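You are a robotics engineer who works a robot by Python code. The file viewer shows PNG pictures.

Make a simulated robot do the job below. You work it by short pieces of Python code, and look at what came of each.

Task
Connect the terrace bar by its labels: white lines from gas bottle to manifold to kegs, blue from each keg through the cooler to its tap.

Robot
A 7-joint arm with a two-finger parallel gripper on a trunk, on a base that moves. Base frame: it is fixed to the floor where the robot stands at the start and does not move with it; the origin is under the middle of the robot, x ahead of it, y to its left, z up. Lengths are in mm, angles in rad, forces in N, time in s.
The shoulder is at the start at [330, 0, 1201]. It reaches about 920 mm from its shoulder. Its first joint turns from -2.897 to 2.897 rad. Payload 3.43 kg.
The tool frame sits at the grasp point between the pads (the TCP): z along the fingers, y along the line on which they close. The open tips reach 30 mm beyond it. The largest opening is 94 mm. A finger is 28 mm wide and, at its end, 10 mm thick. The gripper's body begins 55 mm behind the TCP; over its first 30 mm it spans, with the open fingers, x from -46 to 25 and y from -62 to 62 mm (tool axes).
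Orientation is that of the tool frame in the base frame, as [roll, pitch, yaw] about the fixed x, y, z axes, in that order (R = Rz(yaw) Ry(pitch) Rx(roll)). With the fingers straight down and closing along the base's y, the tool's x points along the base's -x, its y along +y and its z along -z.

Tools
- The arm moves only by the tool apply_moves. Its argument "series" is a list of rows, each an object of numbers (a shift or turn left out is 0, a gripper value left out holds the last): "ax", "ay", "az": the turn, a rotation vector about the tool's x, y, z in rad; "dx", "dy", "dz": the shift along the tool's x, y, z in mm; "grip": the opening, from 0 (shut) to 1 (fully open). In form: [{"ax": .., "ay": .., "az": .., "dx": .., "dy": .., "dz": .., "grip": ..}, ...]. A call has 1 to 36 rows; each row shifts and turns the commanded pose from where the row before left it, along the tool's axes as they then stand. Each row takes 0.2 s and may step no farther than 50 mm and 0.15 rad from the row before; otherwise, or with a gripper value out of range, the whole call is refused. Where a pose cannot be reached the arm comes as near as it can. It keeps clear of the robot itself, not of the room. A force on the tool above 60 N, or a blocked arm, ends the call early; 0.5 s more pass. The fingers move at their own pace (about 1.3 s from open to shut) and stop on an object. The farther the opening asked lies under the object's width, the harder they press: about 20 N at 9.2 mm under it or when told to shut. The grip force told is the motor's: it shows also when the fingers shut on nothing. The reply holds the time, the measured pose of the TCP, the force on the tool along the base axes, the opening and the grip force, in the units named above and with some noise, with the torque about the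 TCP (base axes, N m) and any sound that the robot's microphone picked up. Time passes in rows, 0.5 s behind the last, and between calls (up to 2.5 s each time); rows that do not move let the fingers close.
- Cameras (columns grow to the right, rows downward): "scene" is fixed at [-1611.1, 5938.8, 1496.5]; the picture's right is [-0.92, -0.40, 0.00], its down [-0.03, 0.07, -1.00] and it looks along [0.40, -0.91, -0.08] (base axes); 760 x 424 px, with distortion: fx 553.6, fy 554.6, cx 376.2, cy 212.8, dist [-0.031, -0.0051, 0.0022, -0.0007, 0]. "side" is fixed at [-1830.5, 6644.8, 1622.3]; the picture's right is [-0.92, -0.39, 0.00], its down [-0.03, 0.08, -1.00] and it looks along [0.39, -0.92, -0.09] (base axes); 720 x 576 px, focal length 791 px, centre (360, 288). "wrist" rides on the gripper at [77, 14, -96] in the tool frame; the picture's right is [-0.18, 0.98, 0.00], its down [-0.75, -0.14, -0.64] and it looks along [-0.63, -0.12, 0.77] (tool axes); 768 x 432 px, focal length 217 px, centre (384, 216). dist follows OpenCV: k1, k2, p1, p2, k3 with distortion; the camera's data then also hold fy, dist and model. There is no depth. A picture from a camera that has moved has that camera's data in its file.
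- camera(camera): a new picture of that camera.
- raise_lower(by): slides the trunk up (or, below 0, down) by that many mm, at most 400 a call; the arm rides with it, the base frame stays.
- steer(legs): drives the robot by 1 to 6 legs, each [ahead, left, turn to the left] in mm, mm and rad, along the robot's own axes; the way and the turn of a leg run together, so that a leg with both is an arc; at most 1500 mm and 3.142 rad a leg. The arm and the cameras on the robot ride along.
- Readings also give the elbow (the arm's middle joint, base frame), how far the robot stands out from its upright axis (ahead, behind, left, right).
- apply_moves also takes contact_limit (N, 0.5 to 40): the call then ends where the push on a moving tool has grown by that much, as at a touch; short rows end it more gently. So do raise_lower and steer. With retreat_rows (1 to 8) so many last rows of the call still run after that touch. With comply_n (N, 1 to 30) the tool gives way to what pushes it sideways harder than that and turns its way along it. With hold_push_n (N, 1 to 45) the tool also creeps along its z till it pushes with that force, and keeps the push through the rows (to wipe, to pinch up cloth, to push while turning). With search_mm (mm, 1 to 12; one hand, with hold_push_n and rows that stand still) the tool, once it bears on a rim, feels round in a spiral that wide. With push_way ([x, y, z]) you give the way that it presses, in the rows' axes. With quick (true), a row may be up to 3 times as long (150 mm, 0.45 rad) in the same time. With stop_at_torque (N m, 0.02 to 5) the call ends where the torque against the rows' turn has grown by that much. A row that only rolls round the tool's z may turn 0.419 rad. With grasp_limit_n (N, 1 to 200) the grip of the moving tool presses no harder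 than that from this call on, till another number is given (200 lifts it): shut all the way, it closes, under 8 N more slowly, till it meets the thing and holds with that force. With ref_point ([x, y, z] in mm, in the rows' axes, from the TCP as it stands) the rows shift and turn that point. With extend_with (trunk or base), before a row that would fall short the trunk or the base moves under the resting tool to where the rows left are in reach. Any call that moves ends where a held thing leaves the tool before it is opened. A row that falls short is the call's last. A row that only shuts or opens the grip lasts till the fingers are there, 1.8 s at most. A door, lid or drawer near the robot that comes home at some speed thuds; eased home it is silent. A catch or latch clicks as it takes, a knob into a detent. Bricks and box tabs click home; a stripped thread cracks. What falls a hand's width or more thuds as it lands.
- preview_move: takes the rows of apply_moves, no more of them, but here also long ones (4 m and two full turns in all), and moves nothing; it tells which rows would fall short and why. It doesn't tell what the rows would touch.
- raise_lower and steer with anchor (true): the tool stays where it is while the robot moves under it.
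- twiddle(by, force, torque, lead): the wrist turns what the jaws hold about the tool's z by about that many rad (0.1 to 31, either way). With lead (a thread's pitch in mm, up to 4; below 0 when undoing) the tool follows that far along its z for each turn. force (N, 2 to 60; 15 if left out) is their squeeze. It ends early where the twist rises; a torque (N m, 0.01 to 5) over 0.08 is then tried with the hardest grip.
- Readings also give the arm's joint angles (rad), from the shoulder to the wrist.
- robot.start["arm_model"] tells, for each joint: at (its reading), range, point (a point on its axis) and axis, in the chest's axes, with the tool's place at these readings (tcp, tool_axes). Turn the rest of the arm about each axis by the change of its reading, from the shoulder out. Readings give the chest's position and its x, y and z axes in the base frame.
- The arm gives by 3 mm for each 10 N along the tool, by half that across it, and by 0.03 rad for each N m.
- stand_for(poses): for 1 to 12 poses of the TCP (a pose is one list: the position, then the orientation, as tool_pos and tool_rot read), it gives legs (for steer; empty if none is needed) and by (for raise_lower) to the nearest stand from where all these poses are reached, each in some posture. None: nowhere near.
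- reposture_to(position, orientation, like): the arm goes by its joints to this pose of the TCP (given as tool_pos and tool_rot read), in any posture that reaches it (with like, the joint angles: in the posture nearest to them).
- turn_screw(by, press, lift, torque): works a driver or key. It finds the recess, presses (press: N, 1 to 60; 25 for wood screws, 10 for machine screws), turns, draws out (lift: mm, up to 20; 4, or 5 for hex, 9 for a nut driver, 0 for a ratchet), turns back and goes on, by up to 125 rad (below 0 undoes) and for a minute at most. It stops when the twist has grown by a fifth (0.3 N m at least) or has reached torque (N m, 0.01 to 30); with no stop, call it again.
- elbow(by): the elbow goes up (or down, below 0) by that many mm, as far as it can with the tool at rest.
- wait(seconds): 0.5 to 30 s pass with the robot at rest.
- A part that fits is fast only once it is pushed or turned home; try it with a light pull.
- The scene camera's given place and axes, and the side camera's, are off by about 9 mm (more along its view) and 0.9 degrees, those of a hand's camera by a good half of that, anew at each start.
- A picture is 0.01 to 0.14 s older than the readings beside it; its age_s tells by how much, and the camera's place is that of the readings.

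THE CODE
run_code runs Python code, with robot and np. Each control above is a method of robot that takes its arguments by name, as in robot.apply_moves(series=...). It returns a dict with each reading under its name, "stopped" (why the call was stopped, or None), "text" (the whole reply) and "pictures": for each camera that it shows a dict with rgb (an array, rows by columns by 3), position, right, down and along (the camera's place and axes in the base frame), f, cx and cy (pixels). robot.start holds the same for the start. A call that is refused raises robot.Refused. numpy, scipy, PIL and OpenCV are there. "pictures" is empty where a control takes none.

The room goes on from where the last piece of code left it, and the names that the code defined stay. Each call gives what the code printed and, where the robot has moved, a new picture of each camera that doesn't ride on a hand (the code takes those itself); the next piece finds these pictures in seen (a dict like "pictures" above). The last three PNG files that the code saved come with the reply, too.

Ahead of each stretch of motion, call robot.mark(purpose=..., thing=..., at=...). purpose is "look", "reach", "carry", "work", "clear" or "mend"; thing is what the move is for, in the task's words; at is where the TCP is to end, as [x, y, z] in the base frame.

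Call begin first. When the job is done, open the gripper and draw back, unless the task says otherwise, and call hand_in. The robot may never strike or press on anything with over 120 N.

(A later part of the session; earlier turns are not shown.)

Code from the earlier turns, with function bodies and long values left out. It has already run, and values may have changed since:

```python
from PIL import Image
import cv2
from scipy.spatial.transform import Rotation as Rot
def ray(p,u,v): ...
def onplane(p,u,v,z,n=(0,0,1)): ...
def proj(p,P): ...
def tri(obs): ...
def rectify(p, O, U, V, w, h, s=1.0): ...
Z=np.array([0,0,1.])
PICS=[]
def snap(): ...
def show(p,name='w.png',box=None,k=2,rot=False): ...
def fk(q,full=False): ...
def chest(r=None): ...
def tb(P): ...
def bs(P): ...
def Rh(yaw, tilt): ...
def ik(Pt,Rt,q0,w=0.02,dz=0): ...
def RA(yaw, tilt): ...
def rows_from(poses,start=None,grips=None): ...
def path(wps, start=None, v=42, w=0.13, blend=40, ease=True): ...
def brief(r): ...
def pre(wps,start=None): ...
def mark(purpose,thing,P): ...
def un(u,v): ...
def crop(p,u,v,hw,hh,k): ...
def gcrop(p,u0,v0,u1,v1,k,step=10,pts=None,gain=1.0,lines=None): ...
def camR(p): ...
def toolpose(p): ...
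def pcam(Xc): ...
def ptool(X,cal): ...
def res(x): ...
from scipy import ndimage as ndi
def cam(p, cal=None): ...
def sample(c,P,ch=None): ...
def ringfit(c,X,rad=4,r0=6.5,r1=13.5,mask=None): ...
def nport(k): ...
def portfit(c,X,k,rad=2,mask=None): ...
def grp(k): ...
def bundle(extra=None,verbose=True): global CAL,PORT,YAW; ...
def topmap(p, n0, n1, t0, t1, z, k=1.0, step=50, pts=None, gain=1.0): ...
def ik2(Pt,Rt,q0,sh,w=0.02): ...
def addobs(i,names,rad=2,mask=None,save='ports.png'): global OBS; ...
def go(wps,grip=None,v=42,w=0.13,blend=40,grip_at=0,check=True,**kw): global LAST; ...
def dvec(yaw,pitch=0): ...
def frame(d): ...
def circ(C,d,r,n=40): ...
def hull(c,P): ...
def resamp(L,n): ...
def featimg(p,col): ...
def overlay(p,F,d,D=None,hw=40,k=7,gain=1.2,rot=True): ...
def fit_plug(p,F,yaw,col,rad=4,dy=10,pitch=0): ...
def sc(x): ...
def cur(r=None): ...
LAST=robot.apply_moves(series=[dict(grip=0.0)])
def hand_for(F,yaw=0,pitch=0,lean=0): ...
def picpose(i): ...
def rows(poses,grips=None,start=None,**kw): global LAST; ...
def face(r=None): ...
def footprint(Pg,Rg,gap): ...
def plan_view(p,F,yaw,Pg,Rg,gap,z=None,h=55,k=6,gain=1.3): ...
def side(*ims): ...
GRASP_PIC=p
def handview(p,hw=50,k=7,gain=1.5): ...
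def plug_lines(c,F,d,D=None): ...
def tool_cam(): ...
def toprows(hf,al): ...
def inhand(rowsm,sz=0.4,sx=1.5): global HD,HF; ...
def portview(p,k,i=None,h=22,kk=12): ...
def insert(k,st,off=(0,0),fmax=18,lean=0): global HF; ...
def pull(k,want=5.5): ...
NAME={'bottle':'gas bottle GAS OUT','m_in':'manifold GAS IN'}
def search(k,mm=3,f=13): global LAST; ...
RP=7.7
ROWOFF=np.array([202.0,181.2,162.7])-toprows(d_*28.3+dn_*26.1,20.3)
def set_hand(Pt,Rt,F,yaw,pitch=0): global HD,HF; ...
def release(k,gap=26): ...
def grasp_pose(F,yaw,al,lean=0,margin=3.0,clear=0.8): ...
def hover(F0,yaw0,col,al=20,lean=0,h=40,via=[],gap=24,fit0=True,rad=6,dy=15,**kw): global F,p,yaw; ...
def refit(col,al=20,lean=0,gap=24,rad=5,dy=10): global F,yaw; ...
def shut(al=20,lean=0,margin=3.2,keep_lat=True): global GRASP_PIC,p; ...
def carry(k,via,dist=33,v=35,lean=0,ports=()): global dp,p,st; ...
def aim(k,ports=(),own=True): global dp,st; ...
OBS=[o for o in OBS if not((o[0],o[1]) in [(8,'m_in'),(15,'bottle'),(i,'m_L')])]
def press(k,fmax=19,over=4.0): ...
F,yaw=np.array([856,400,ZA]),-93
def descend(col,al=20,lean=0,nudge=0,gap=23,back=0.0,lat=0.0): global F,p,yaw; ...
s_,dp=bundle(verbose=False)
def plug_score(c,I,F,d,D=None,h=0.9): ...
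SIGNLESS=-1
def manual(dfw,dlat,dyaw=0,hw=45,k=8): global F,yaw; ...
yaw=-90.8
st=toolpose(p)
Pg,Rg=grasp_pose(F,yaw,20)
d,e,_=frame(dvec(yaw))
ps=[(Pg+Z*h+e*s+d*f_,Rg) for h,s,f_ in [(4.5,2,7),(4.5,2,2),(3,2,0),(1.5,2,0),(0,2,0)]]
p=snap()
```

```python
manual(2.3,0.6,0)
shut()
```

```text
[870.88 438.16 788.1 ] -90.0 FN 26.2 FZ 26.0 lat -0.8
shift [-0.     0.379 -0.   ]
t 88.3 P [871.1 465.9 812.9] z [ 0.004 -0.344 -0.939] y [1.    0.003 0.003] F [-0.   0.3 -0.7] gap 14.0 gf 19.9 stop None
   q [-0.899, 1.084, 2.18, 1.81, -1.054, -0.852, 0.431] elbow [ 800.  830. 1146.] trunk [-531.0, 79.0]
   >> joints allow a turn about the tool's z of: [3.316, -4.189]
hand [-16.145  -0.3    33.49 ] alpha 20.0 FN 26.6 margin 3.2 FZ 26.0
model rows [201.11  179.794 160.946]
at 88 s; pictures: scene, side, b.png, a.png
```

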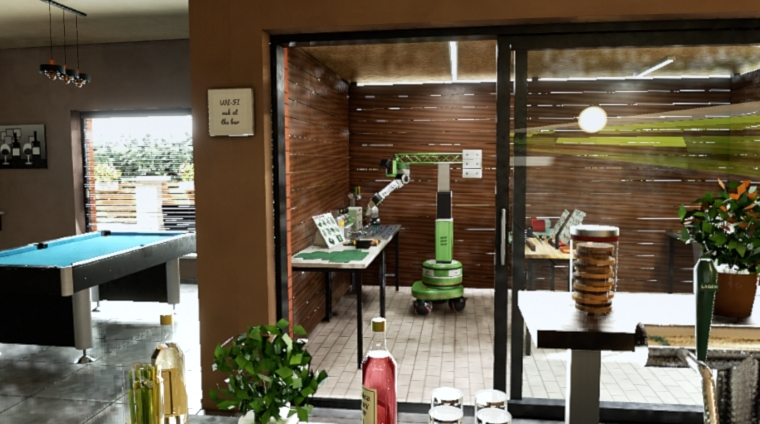

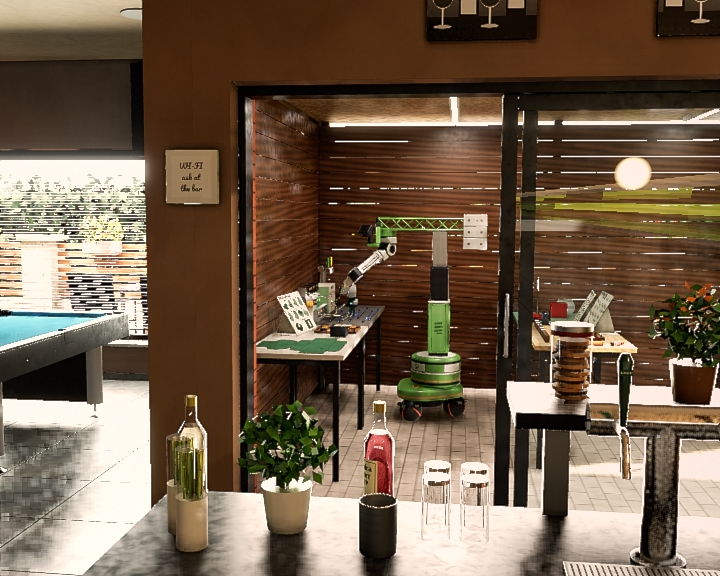

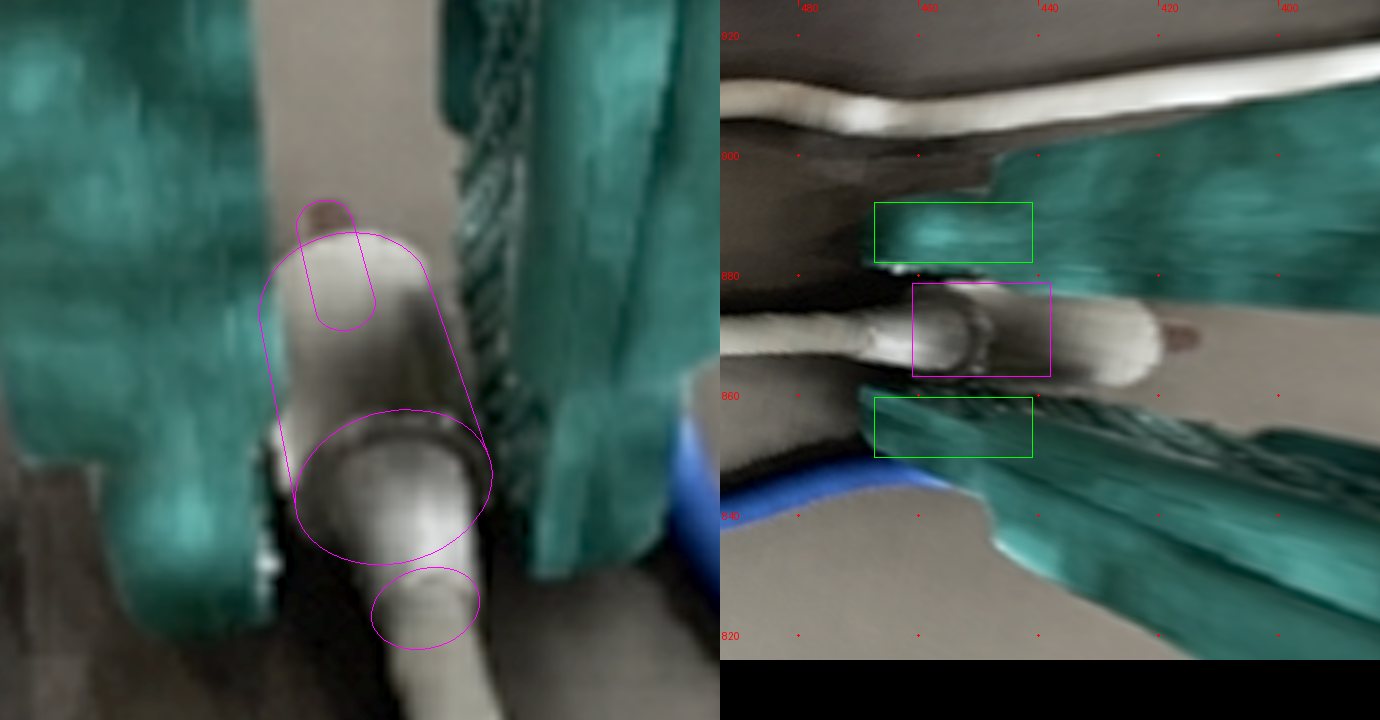

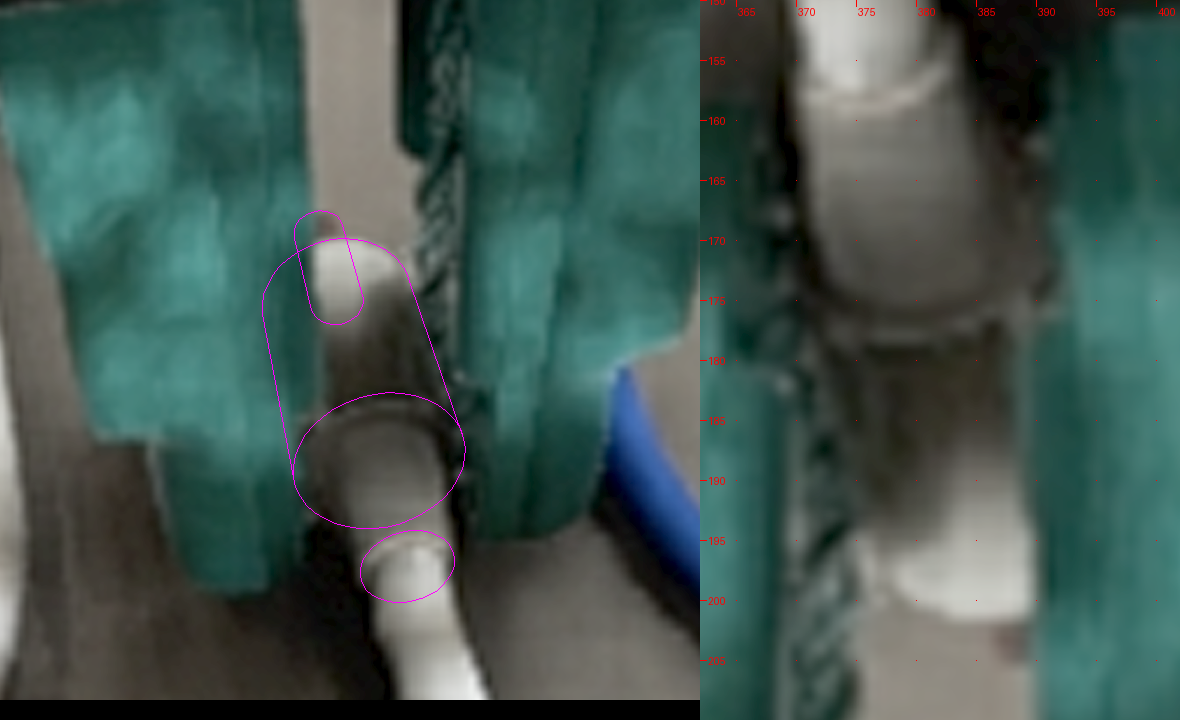

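```python
inhand([201.8,179.0,159.6]);HF[1]=0.1
def aim(k,ports=(),own=False):
    global st,dp
    i=len(PICS)-1
    if ports: addobs(i,ports,rad=2.5,save=None)
    s_,dp=bundle(verbose=False);st=picpose(i)
    print(k,PORT[k],'face-port',st[0]+st[1]@HF-PORT[k],'dir',st[1]@HD,'dp',dp.get(i))
    c=cam(p);P0,R0=toolpose(p);dR=st[1]@R0.T
    c.update(position=st[0]+dR@(c['position']-P0),right=dR@c['right'],down=dR@c['down'],along=dR@c['along'])
    h,kk=20,12;a=rectify(c,PORT[k]+[0,h,h],[0,-1,0],[0,0,-1],2*h*kk,2*h*kk,1/kk);a=(255*(a/255.)**(1/1.4)).astype('u1')
    for r_ in (3.0,10.0): cv2.circle(a,(h*kk,h*kk),int(r_*kk),(255,0,255),1)
    Image.fromarray(side(a,gcrop(p,362,150,402,210,12,5,gain=1.6))).save('a.png')
    print('model rows',toprows(HF,np.degrees(np.arctan2(HD[2],-HD[0])))+ROWOFF)
P,R=cur()
carry('kL_gas',[(P+[0,15,50],R),(np.array([940,640,980.]),RA(-50,19)),(np.array([1040,820,1030.]),RA(-8,18))],ports=['kL_out','kS_gas','kS_out'])
```

```text
fwd,up,nose down [ 0.983  0.13  -2.965] res [-0.09  -0.041  0.046]
alpha 17.0 FN 26.2 margin 4.1
t 92.4 P [1096.7  846.4 1031.3] z [ 0.296 -0.005 -0.955] y [ 0.004  1.    -0.004] F [0.3 0.  0.4] gap 14.0 gf 20.2 stop None
   q [-1.274, 1.417, 1.674, 1.442, -1.374, -1.155, -0.213] elbow [ 722.  938. 1277.] trunk [-531.0, 79.0]
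   >> joints allow a turn about the tool's z of: [0.524, -4.712]
kL_out [-2.69 -0.67] 92 
kS_gas [-1.66 -0.18] 1075 
kS_out [-2.02  0.05] 486 
kL_gas [1154.88   845.038 1003.134] face-port [-32.712   2.932   0.247] dir [ 1.    -0.003 -0.   ] dp [ 0.166  1.539  0.116 -0.    -0.     0.   ]
model rows [201.628 178.85  159.517]
at 93 s; pictures: scene, side, w.png, a.png
```

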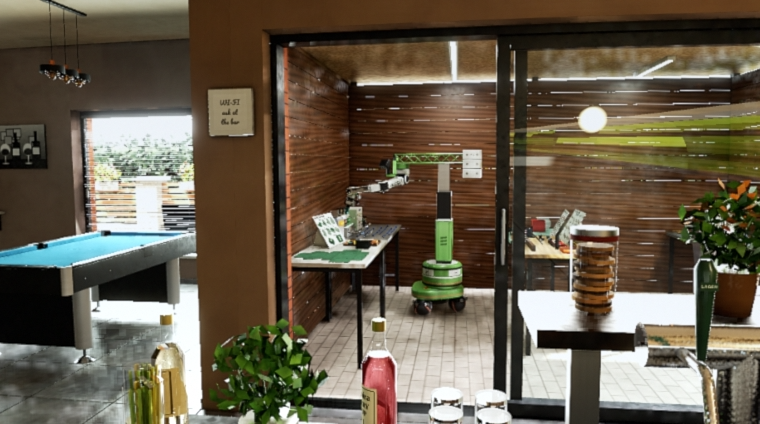

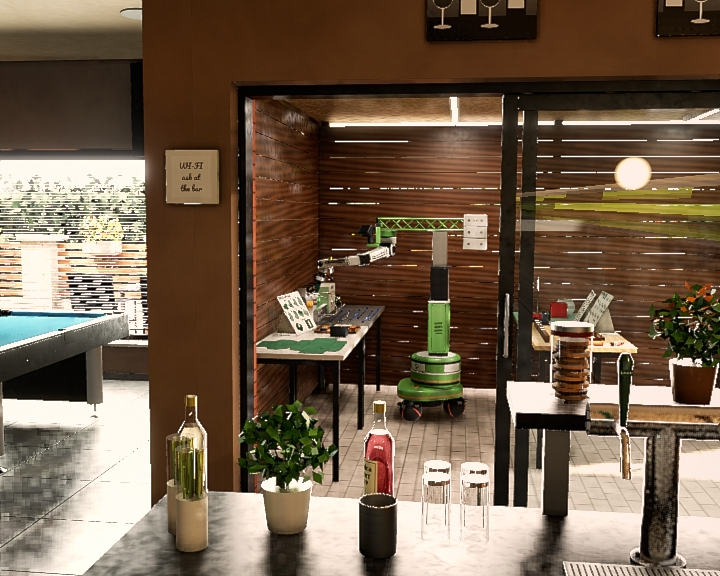

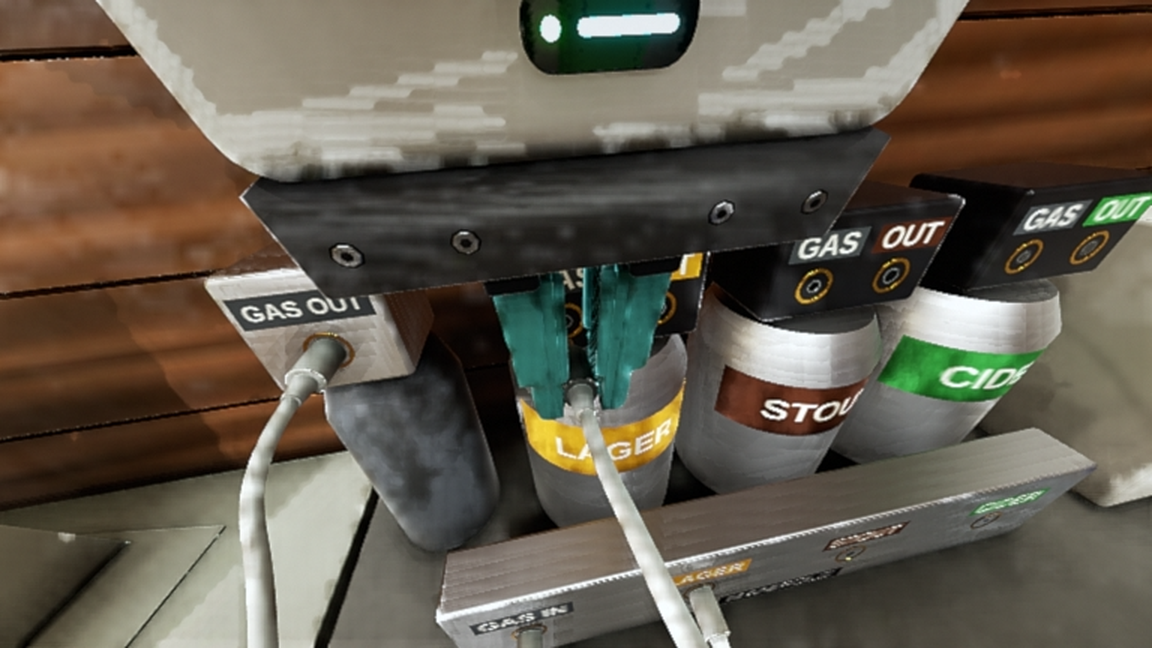

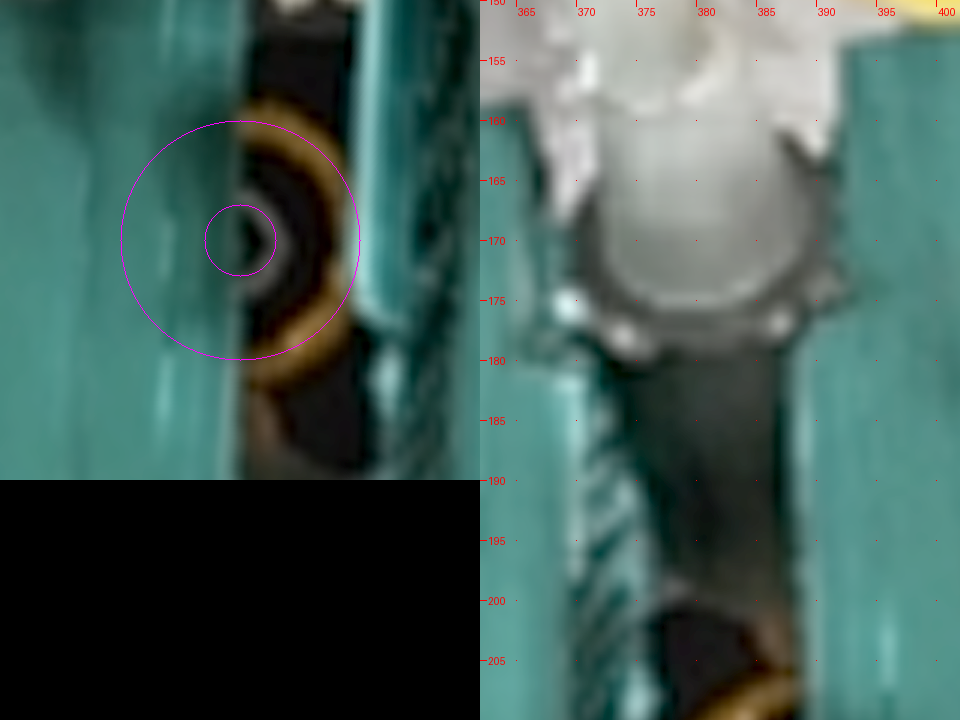

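```python
i=len(PICS)-1
OBS=[o for o in OBS if not((o[0],o[1]) in [(i,'kL_out')])]
aim('kL_gas',['kC_gas','kC_out'])
def insert(k,st,off=(0,0.6),fmax=19,lean=0,f1=11):
    tgt=PORT[k]+[0,off[0],off[1]]
    s0=tgt[0]-(st[0]+st[1]@HF)[0]
    ss=[s for s in [40,33,26,20] if s<s0-3]+[16.5,14.5,13,11.5,10,8.5,7,5.5,4,2.5]
    ps=[hand_for(tgt-[s,0,0],lean=lean) for s in ss]
    mark('work','plug into '+NAME[k],hand_for(tgt)[0])
    r=rows(ps,start=st,contact_limit=f1)
    dep=(face()-PORT[k]);print('stage 1: face',np.round(dep,1))
    if dep[0]<-9: print('NOT IN');return False
    return press(k,fmax) or 'snap' in r['text']
def plug_in(k,**kw):
    global p
    ok=insert(k,st,**kw)
    if ok: pull(k)
    p=snap();Pt,Rt=toolpose(p);print('OK' if ok else 'NOT HOME',Pt+Rt@HF-PORT[k])
    Image.fromarray(side(handview(p),gcrop(p,362,150,402,210,12,5,gain=1.8))).save('b.png')
    return ok
plug_in('kL_gas')
```

```text
kC_gas [-2.89  0.09] 569 
kC_out [-3.54  0.11] 481 
kL_gas [1154.839  845.118 1003.228] face-port [-32.043   1.646  -0.361] dir [ 1.    -0.003 -0.   ] dp [ 0.796  0.296 -0.397 -0.001  0.    -0.   ]
model rows [201.61  178.826 159.487]
t 96.9 P [1124.5  843.4 1029.9] z [ 0.285  0.007 -0.959] y [-0.01   1.     0.004] F [-3.   2.  -3.9] gap 13.9 gf 20.4 stop None
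   q [-1.19, 1.412, 1.653, 1.335, -1.375, -1.171, -0.197] elbow [ 751.  925. 1276.] trunk [-531.0, 79.0]
   >> joints allow a turn about the tool's z of: [0.873, -4.538]
stage 1: face [-4.3 -1.3 -0.8]
t 98.5 P [1129.5  843.7 1030.5] z [ 0.281  0.001 -0.96 ] y [-0.005  1.    -0.   ] F [-14.2  -1.2  -1. ] gap 13.9 gf 19.9 stop None
   q [-1.176, 1.408, 1.646, 1.309, -1.382, -1.178, -0.18] elbow [ 755.  922. 1272.] trunk [-531.0, 79.0]
   >> joints allow a turn about the tool's z of: [1.222, -4.538]
stage 2: face [ 0.6 -1.1 -0.3]
NOT HOME [ 1.395  0.423 -0.657]
at 99 s; pictures: scene, side, a.png, b.png
```

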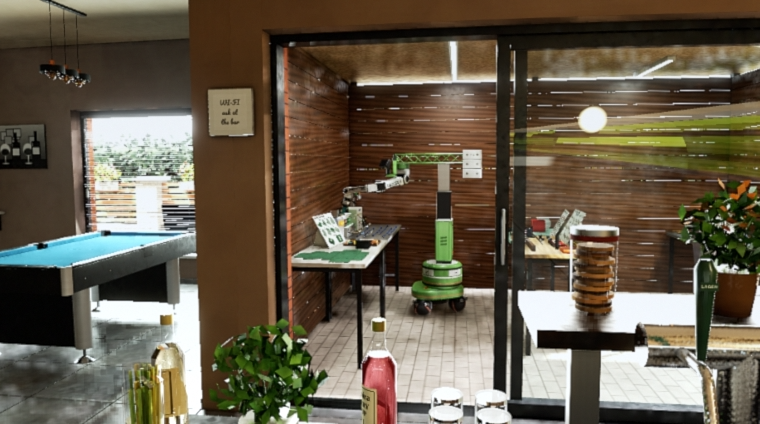

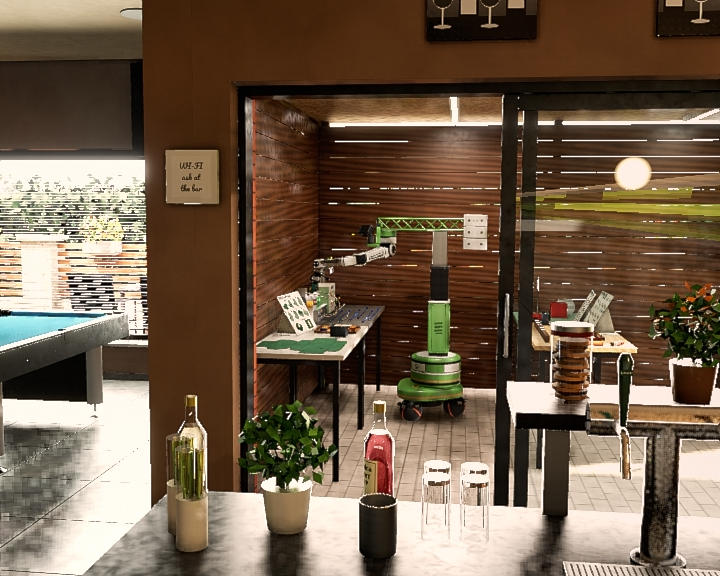

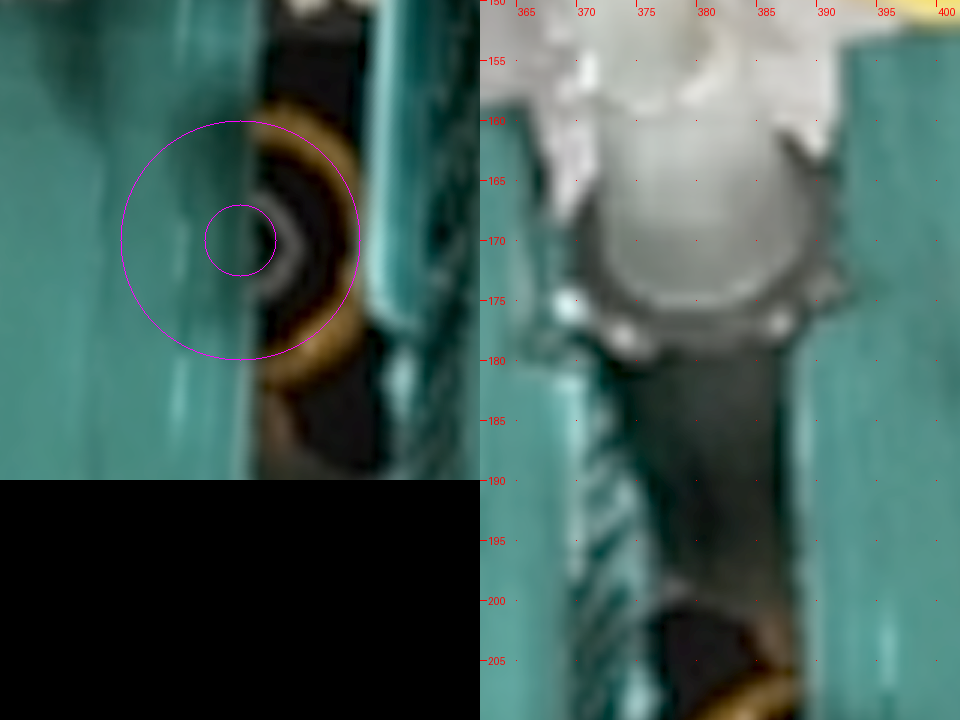

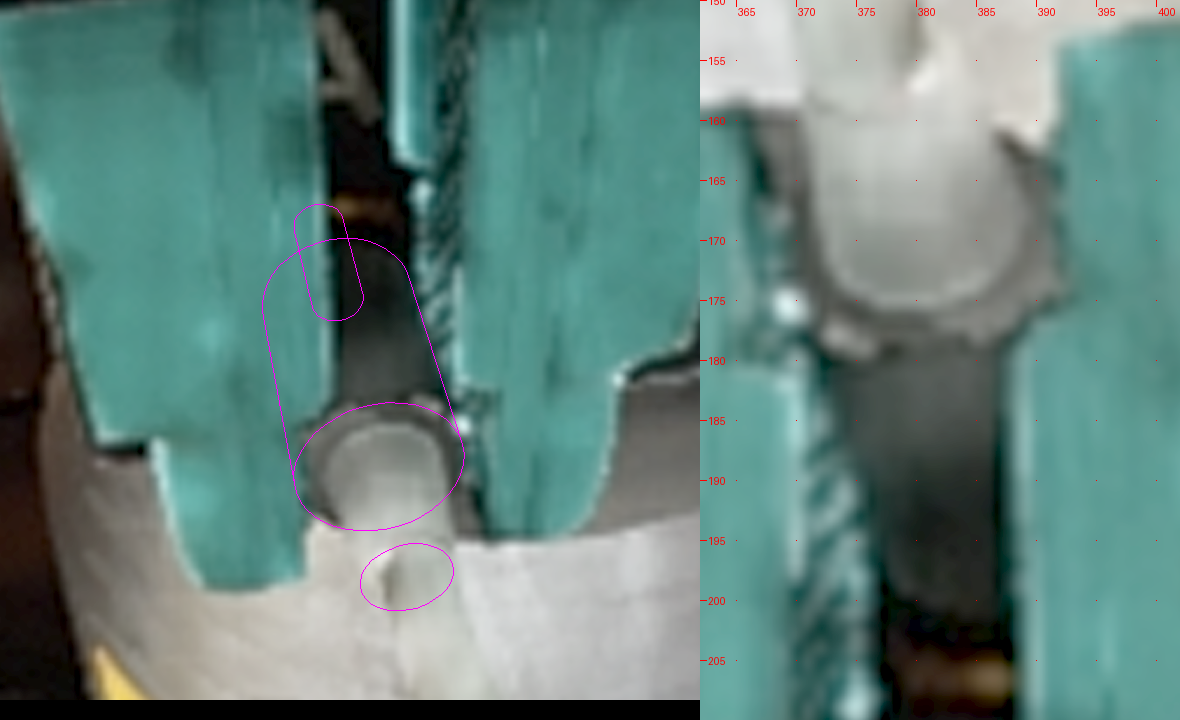

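```python
k='kL_gas';P,R=cur()
r=rows([(P+[s,0,0],R) for s in [.8,1.6,2.4,3.0]],contact_limit=8);print(face()-PORT[k])
if 'snap' in r['text']: pull(k)
p=snap();Pt,Rt=toolpose(p);print(Pt+Rt@HF-PORT[k])
Image.fromarray(side(handview(p),gcrop(p,362,150,402,210,12,5,gain=1.8))).save('b.png')
```

```text
t 100.0 P [1131.9  844.8 1029.9] z [ 0.279  0.003 -0.96 ] y [-0.005  1.     0.002] F [-15.   -0.7   0.7] gap 14.0 gf 20.1 stop None
   q [-1.164, 1.417, 1.662, 1.29, -1.398, -1.166, -0.173] elbow [ 760.  920. 1275.] trunk [-531.0, 79.0]
   >> joints allow a turn about the tool's z of: [1.396, -4.538]
   >> heard: snap
[ 2.917 -0.001 -0.911]
t 100.8 P [1131.5  844.8 1029.4] z [ 0.295  0.005 -0.956] y [-0.007  1.     0.003] F [ 4.5  1.5 -5.8] gap 14.0 gf 20.2 stop None
   q [-1.178, 1.415, 1.66, 1.312, -1.384, -1.152, -0.187] elbow [ 754.  922. 1278.] trunk [-531.0, 79.0]
   >> mean force: [3.56, 2.81, -5.28]
   >> joints allow a turn about the tool's z of: [1.047, -4.538]
pull 4.5 face [ 2.9  0.  -1. ]
[ 3.383  0.17  -0.195]
at 101 s; pictures: scene, side, b.png
```

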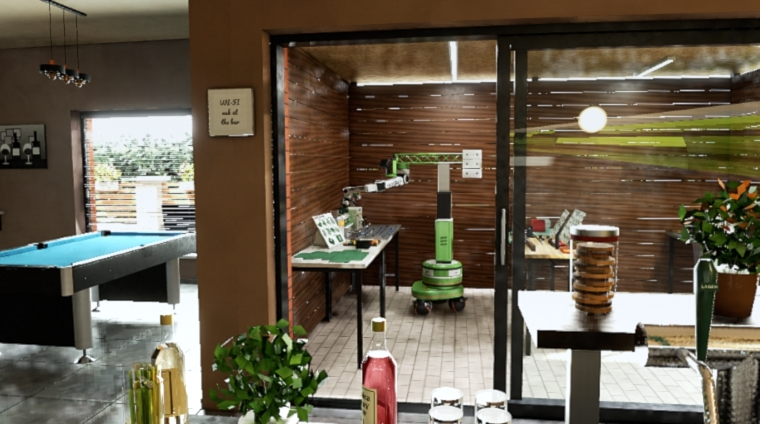

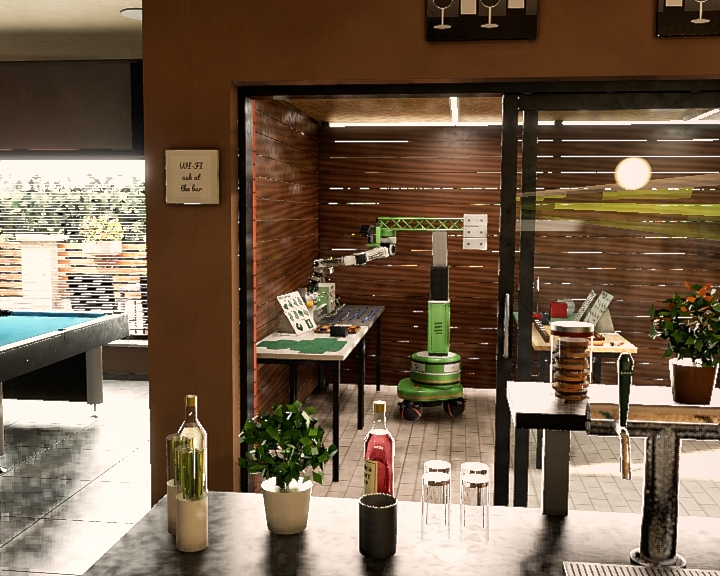

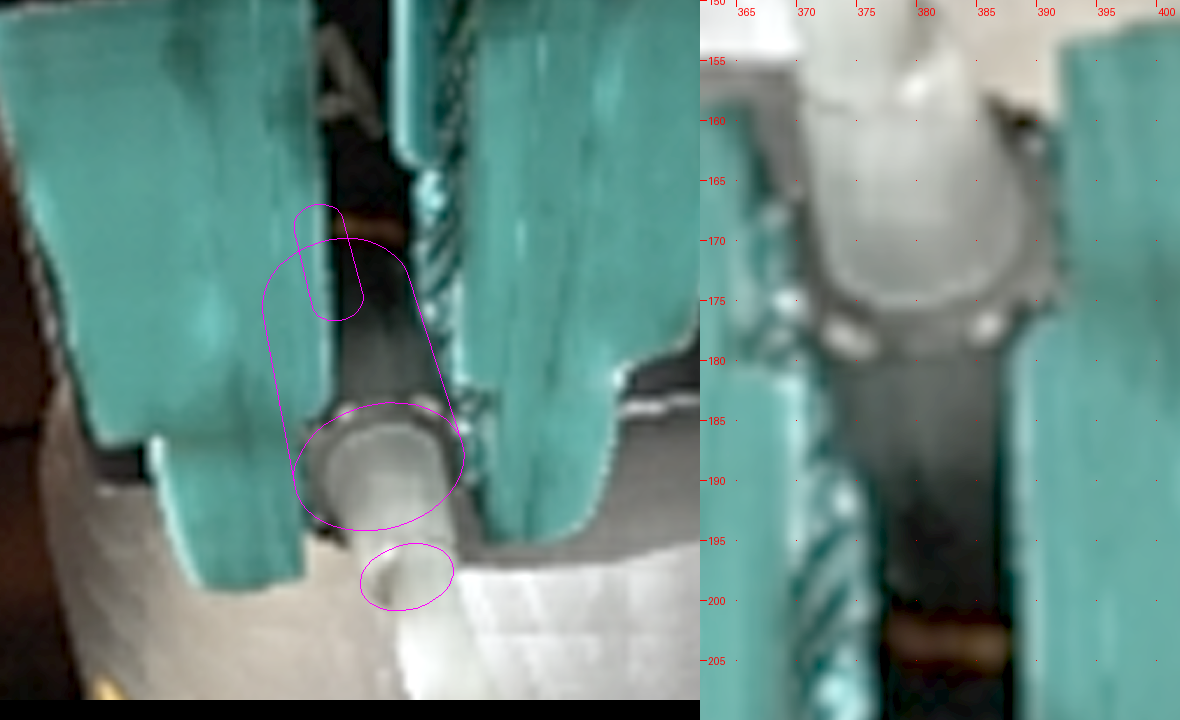

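```python
def release(k,gap=26):
    P,R=cur();Fo=tb(LAST['ft_force']);s=np.clip(Fo*[1/3,1/6,1/4],-3,3)
    mark('clear','plug in '+NAME[k],P+[-10,0,50])
    rows([(P+s,R),(P+s,R)],grips=[None,gap/94])
release('kL_gas')
P,R=cur()
mark('reach','white line (manifold to STOUT keg), first plug',(900,795,860))
go([(P+[-15,0,55],R),((990,780,1085),RA(30,20)),((880,740,1000),RA(70,20))])
p=snap();show(p,rot=True,k=1.5)
Image.fromarray(topmap(p,750,1100,650,1050,788,2.5,50)).save('a.png')
```

```text
t 101.7 P [1131.2  842.9 1029.7] z [ 0.295  0.005 -0.955] y [-0.007  1.     0.003] F [-0.1 -1.3 -0.2] gap 26.0 gf 0.1 stop None
   q [-1.18, 1.414, 1.66, 1.314, -1.382, -1.15, -0.187] elbow [ 755.  922. 1273.] trunk [-531.0, 79.0]
   >> joints allow a turn about the tool's z of: [1.222, -4.538]
t 104.6 P [879.3 742.5 999.9] z [ 0.119  0.322 -0.939] y [-0.939  0.344 -0.001] F [-0.1 -0.1  0. ] gap 26.0 gf 0.0 stop None
   q [-1.44, 1.271, 1.794, 2.262, -0.892, -1.763, -2.051] elbow [ 662.  946. 1219.] trunk [-531.0, 79.0]
   >> joints allow a turn about the tool's z of: [0.698, -1.222]
at 105 s; pictures: scene, side, w.png, a.png
```

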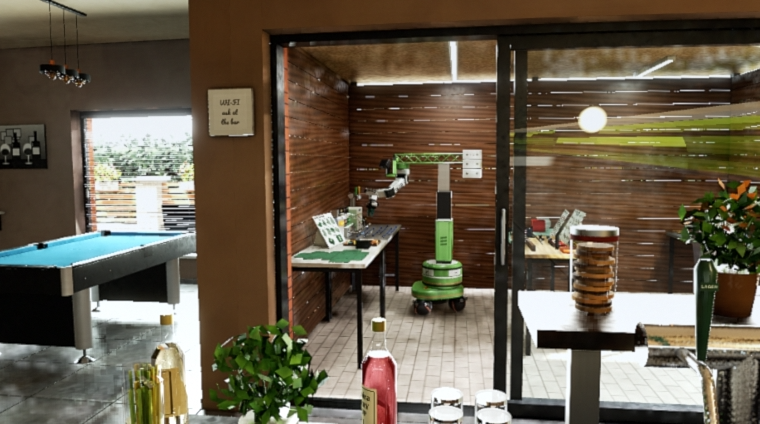

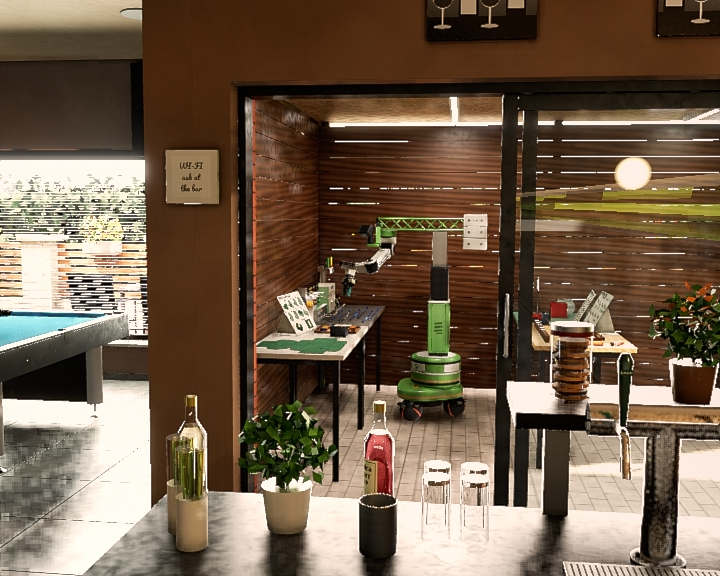

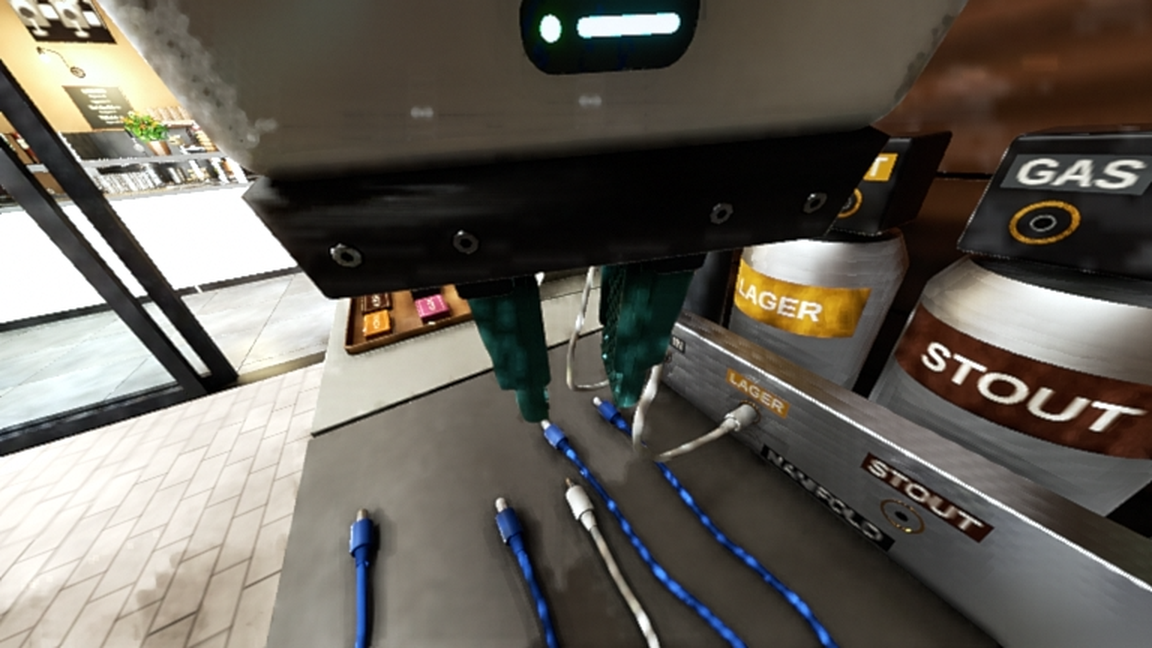

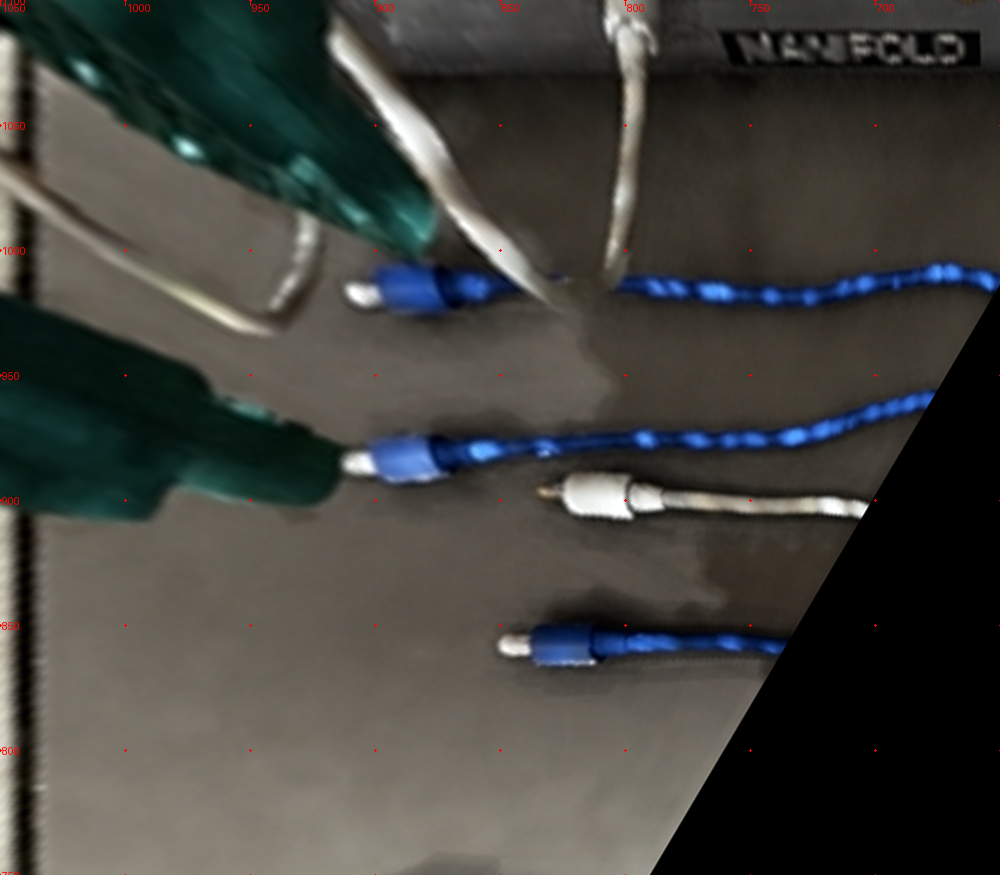

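```python
addobs(len(PICS)-1,['kS_gas','m_S'],rad=3,save=None);s_,dp=bundle(verbose=False)
def grasp_pose(F,yaw,al,lean=0,margin=3.8,clear=0.8):
    a=np.radians(al);d=dvec(yaw)
    FN=14*np.cos(a)+30*np.sin(a)+margin;FZ=14*np.sin(a)+30*np.cos(a)+clear-RP+22*abs(np.sin(np.radians(lean)))
    L=Rot.from_rotvec(d*np.radians(lean)).as_matrix()
    return np.array(F,float)+L@(-d*FN+Z*FZ),L@RA(yaw,al)
hover((902.5,821),87,'w',gap=21)
```

```text
kS_gas [-0.39  0.42] 1397 
m_S [-0.54  0.18] 474 
far fit [902.193 820.605 788.1  ] 88.5 0.58
t 106.3 P [901.  794.3 853.9] z [ 0.011  0.342 -0.94 ] y [-0.999  0.034  0.001] F [-0.6 -0.   1.4] gap 21.2 gf 0.0 stop None
   q [-1.475, 1.07, 1.953, 1.852, -0.672, -1.569, -2.112] elbow [ 644.  915. 1146.] trunk [-531.0, 79.0]
   >> joints allow a turn about the tool's z of: [2.094, -1.92]
fit [903.257 819.124 788.1  ] 87.6 0.38
at 106 s; pictures: scene, side, w.png, a.png
```

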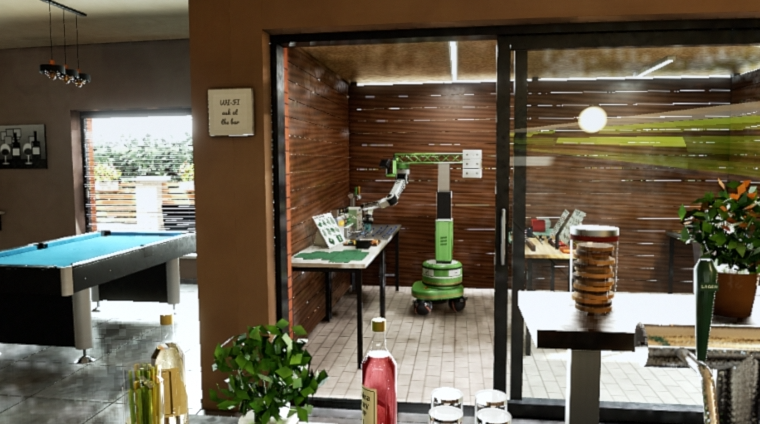

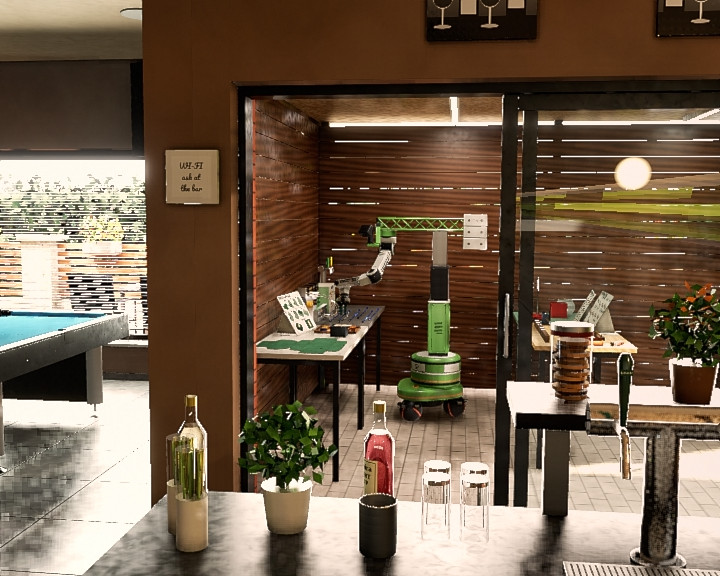

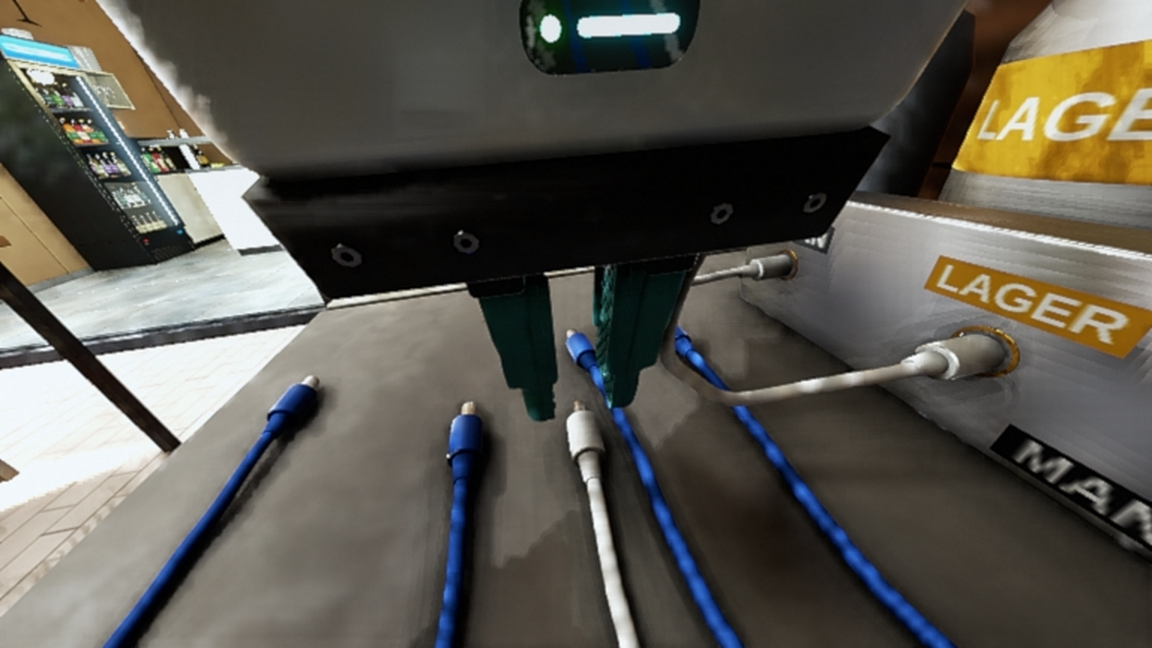

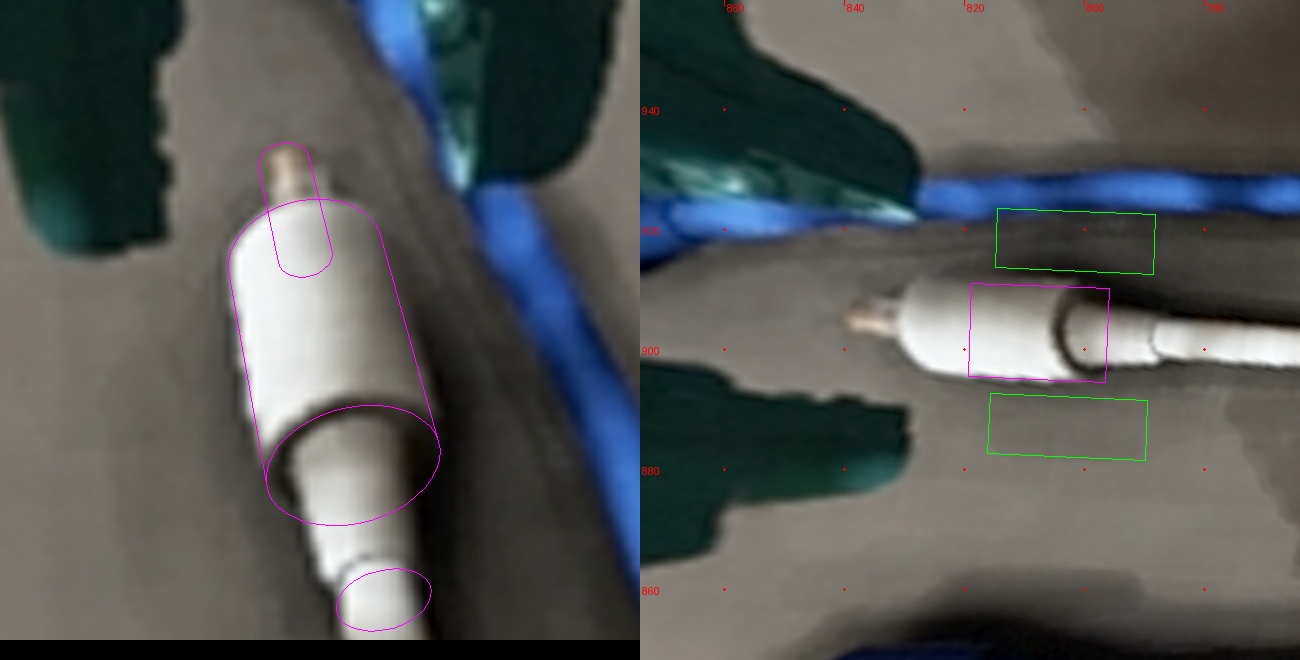

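```python
def shut(al=20,lean=0,margin=3.8,keep_lat=True):
    global p,GRASP_PIC
    Pt,Rt=toolpose(p);Pg,Rg=grasp_pose(F,yaw,al,lean,margin=margin);d,e,_=frame(dvec(yaw))
    mv=d*((Pg-Pt)@d)
    if not keep_lat: mv=mv+e*((Pg-Pt)@e)
    if np.linalg.norm(mv)<0.8: mv=mv*0
    print('shift',mv)
    if mv.any(): rows([(Pt+mv,Rt),(Pt+mv,Rt)],grips=[None,0.0],start=(Pt,Rt))
    else: rows([(Pt,Rt)],grips=[0.0],start=(Pt,Rt))
    dd=np.cross(Rt[:,1],Z);set_hand(Pt+mv,Rt,F,np.degrees(np.arctan2(dd[1],dd[0])));HF[1]=0.1
    p=snap();GRASP_PIC=p
    Image.fromarray(side(handview(p),gcrop(p,362,150,402,210,12,5,gain=1.6))).save('a.png')
    print('model rows',toprows(HF,np.degrees(np.arctan2(HD[2],-HD[0])))+ROWOFF)
descend('w',gap=21,lat=1.6)
if not LAST['stopped']: shut()
```

```text
t 108.5 P [901.1 790.  815.5] z [ 0.011  0.342 -0.94 ] y [-0.999  0.034  0.001] F [-0.6 -0.6  0.2] gap 21.2 gf 0.1 stop None
   q [-1.464, 1.007, 1.99, 1.768, -0.611, -1.51, -2.103] elbow [ 647.  900. 1125.] trunk [-531.0, 79.0]
   >> joints allow a turn about the tool's z of: [2.793, -1.92]
fit [902.69  819.031 788.1  ] 86.9 0.33 moved [-0.1  0.6] FN 29.2 FZ 26.6 lat -0.6
shift [0.109 2.016 0.   ]
t 109.4 P [901.8 791.9 814.7] z [ 0.011  0.342 -0.94 ] y [-0.999  0.034  0.001] F [ 0.1 -0.1  1.1] gap 14.6 gf 19.9 stop None
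   q [-1.466, 1.009, 1.99, 1.768, -0.611, -1.508, -2.101] elbow [ 642.  902. 1126.] trunk [-531.0, 79.0]
   >> joints allow a turn about the tool's z of: [2.793, -1.92]
hand [-16.512  -0.3    34.263] alpha 19.9 FN 27.2 margin 3.8 FZ 26.6
model rows [200.759 179.479 160.707]
at 109 s; pictures: scene, side, b.png, a.png
```

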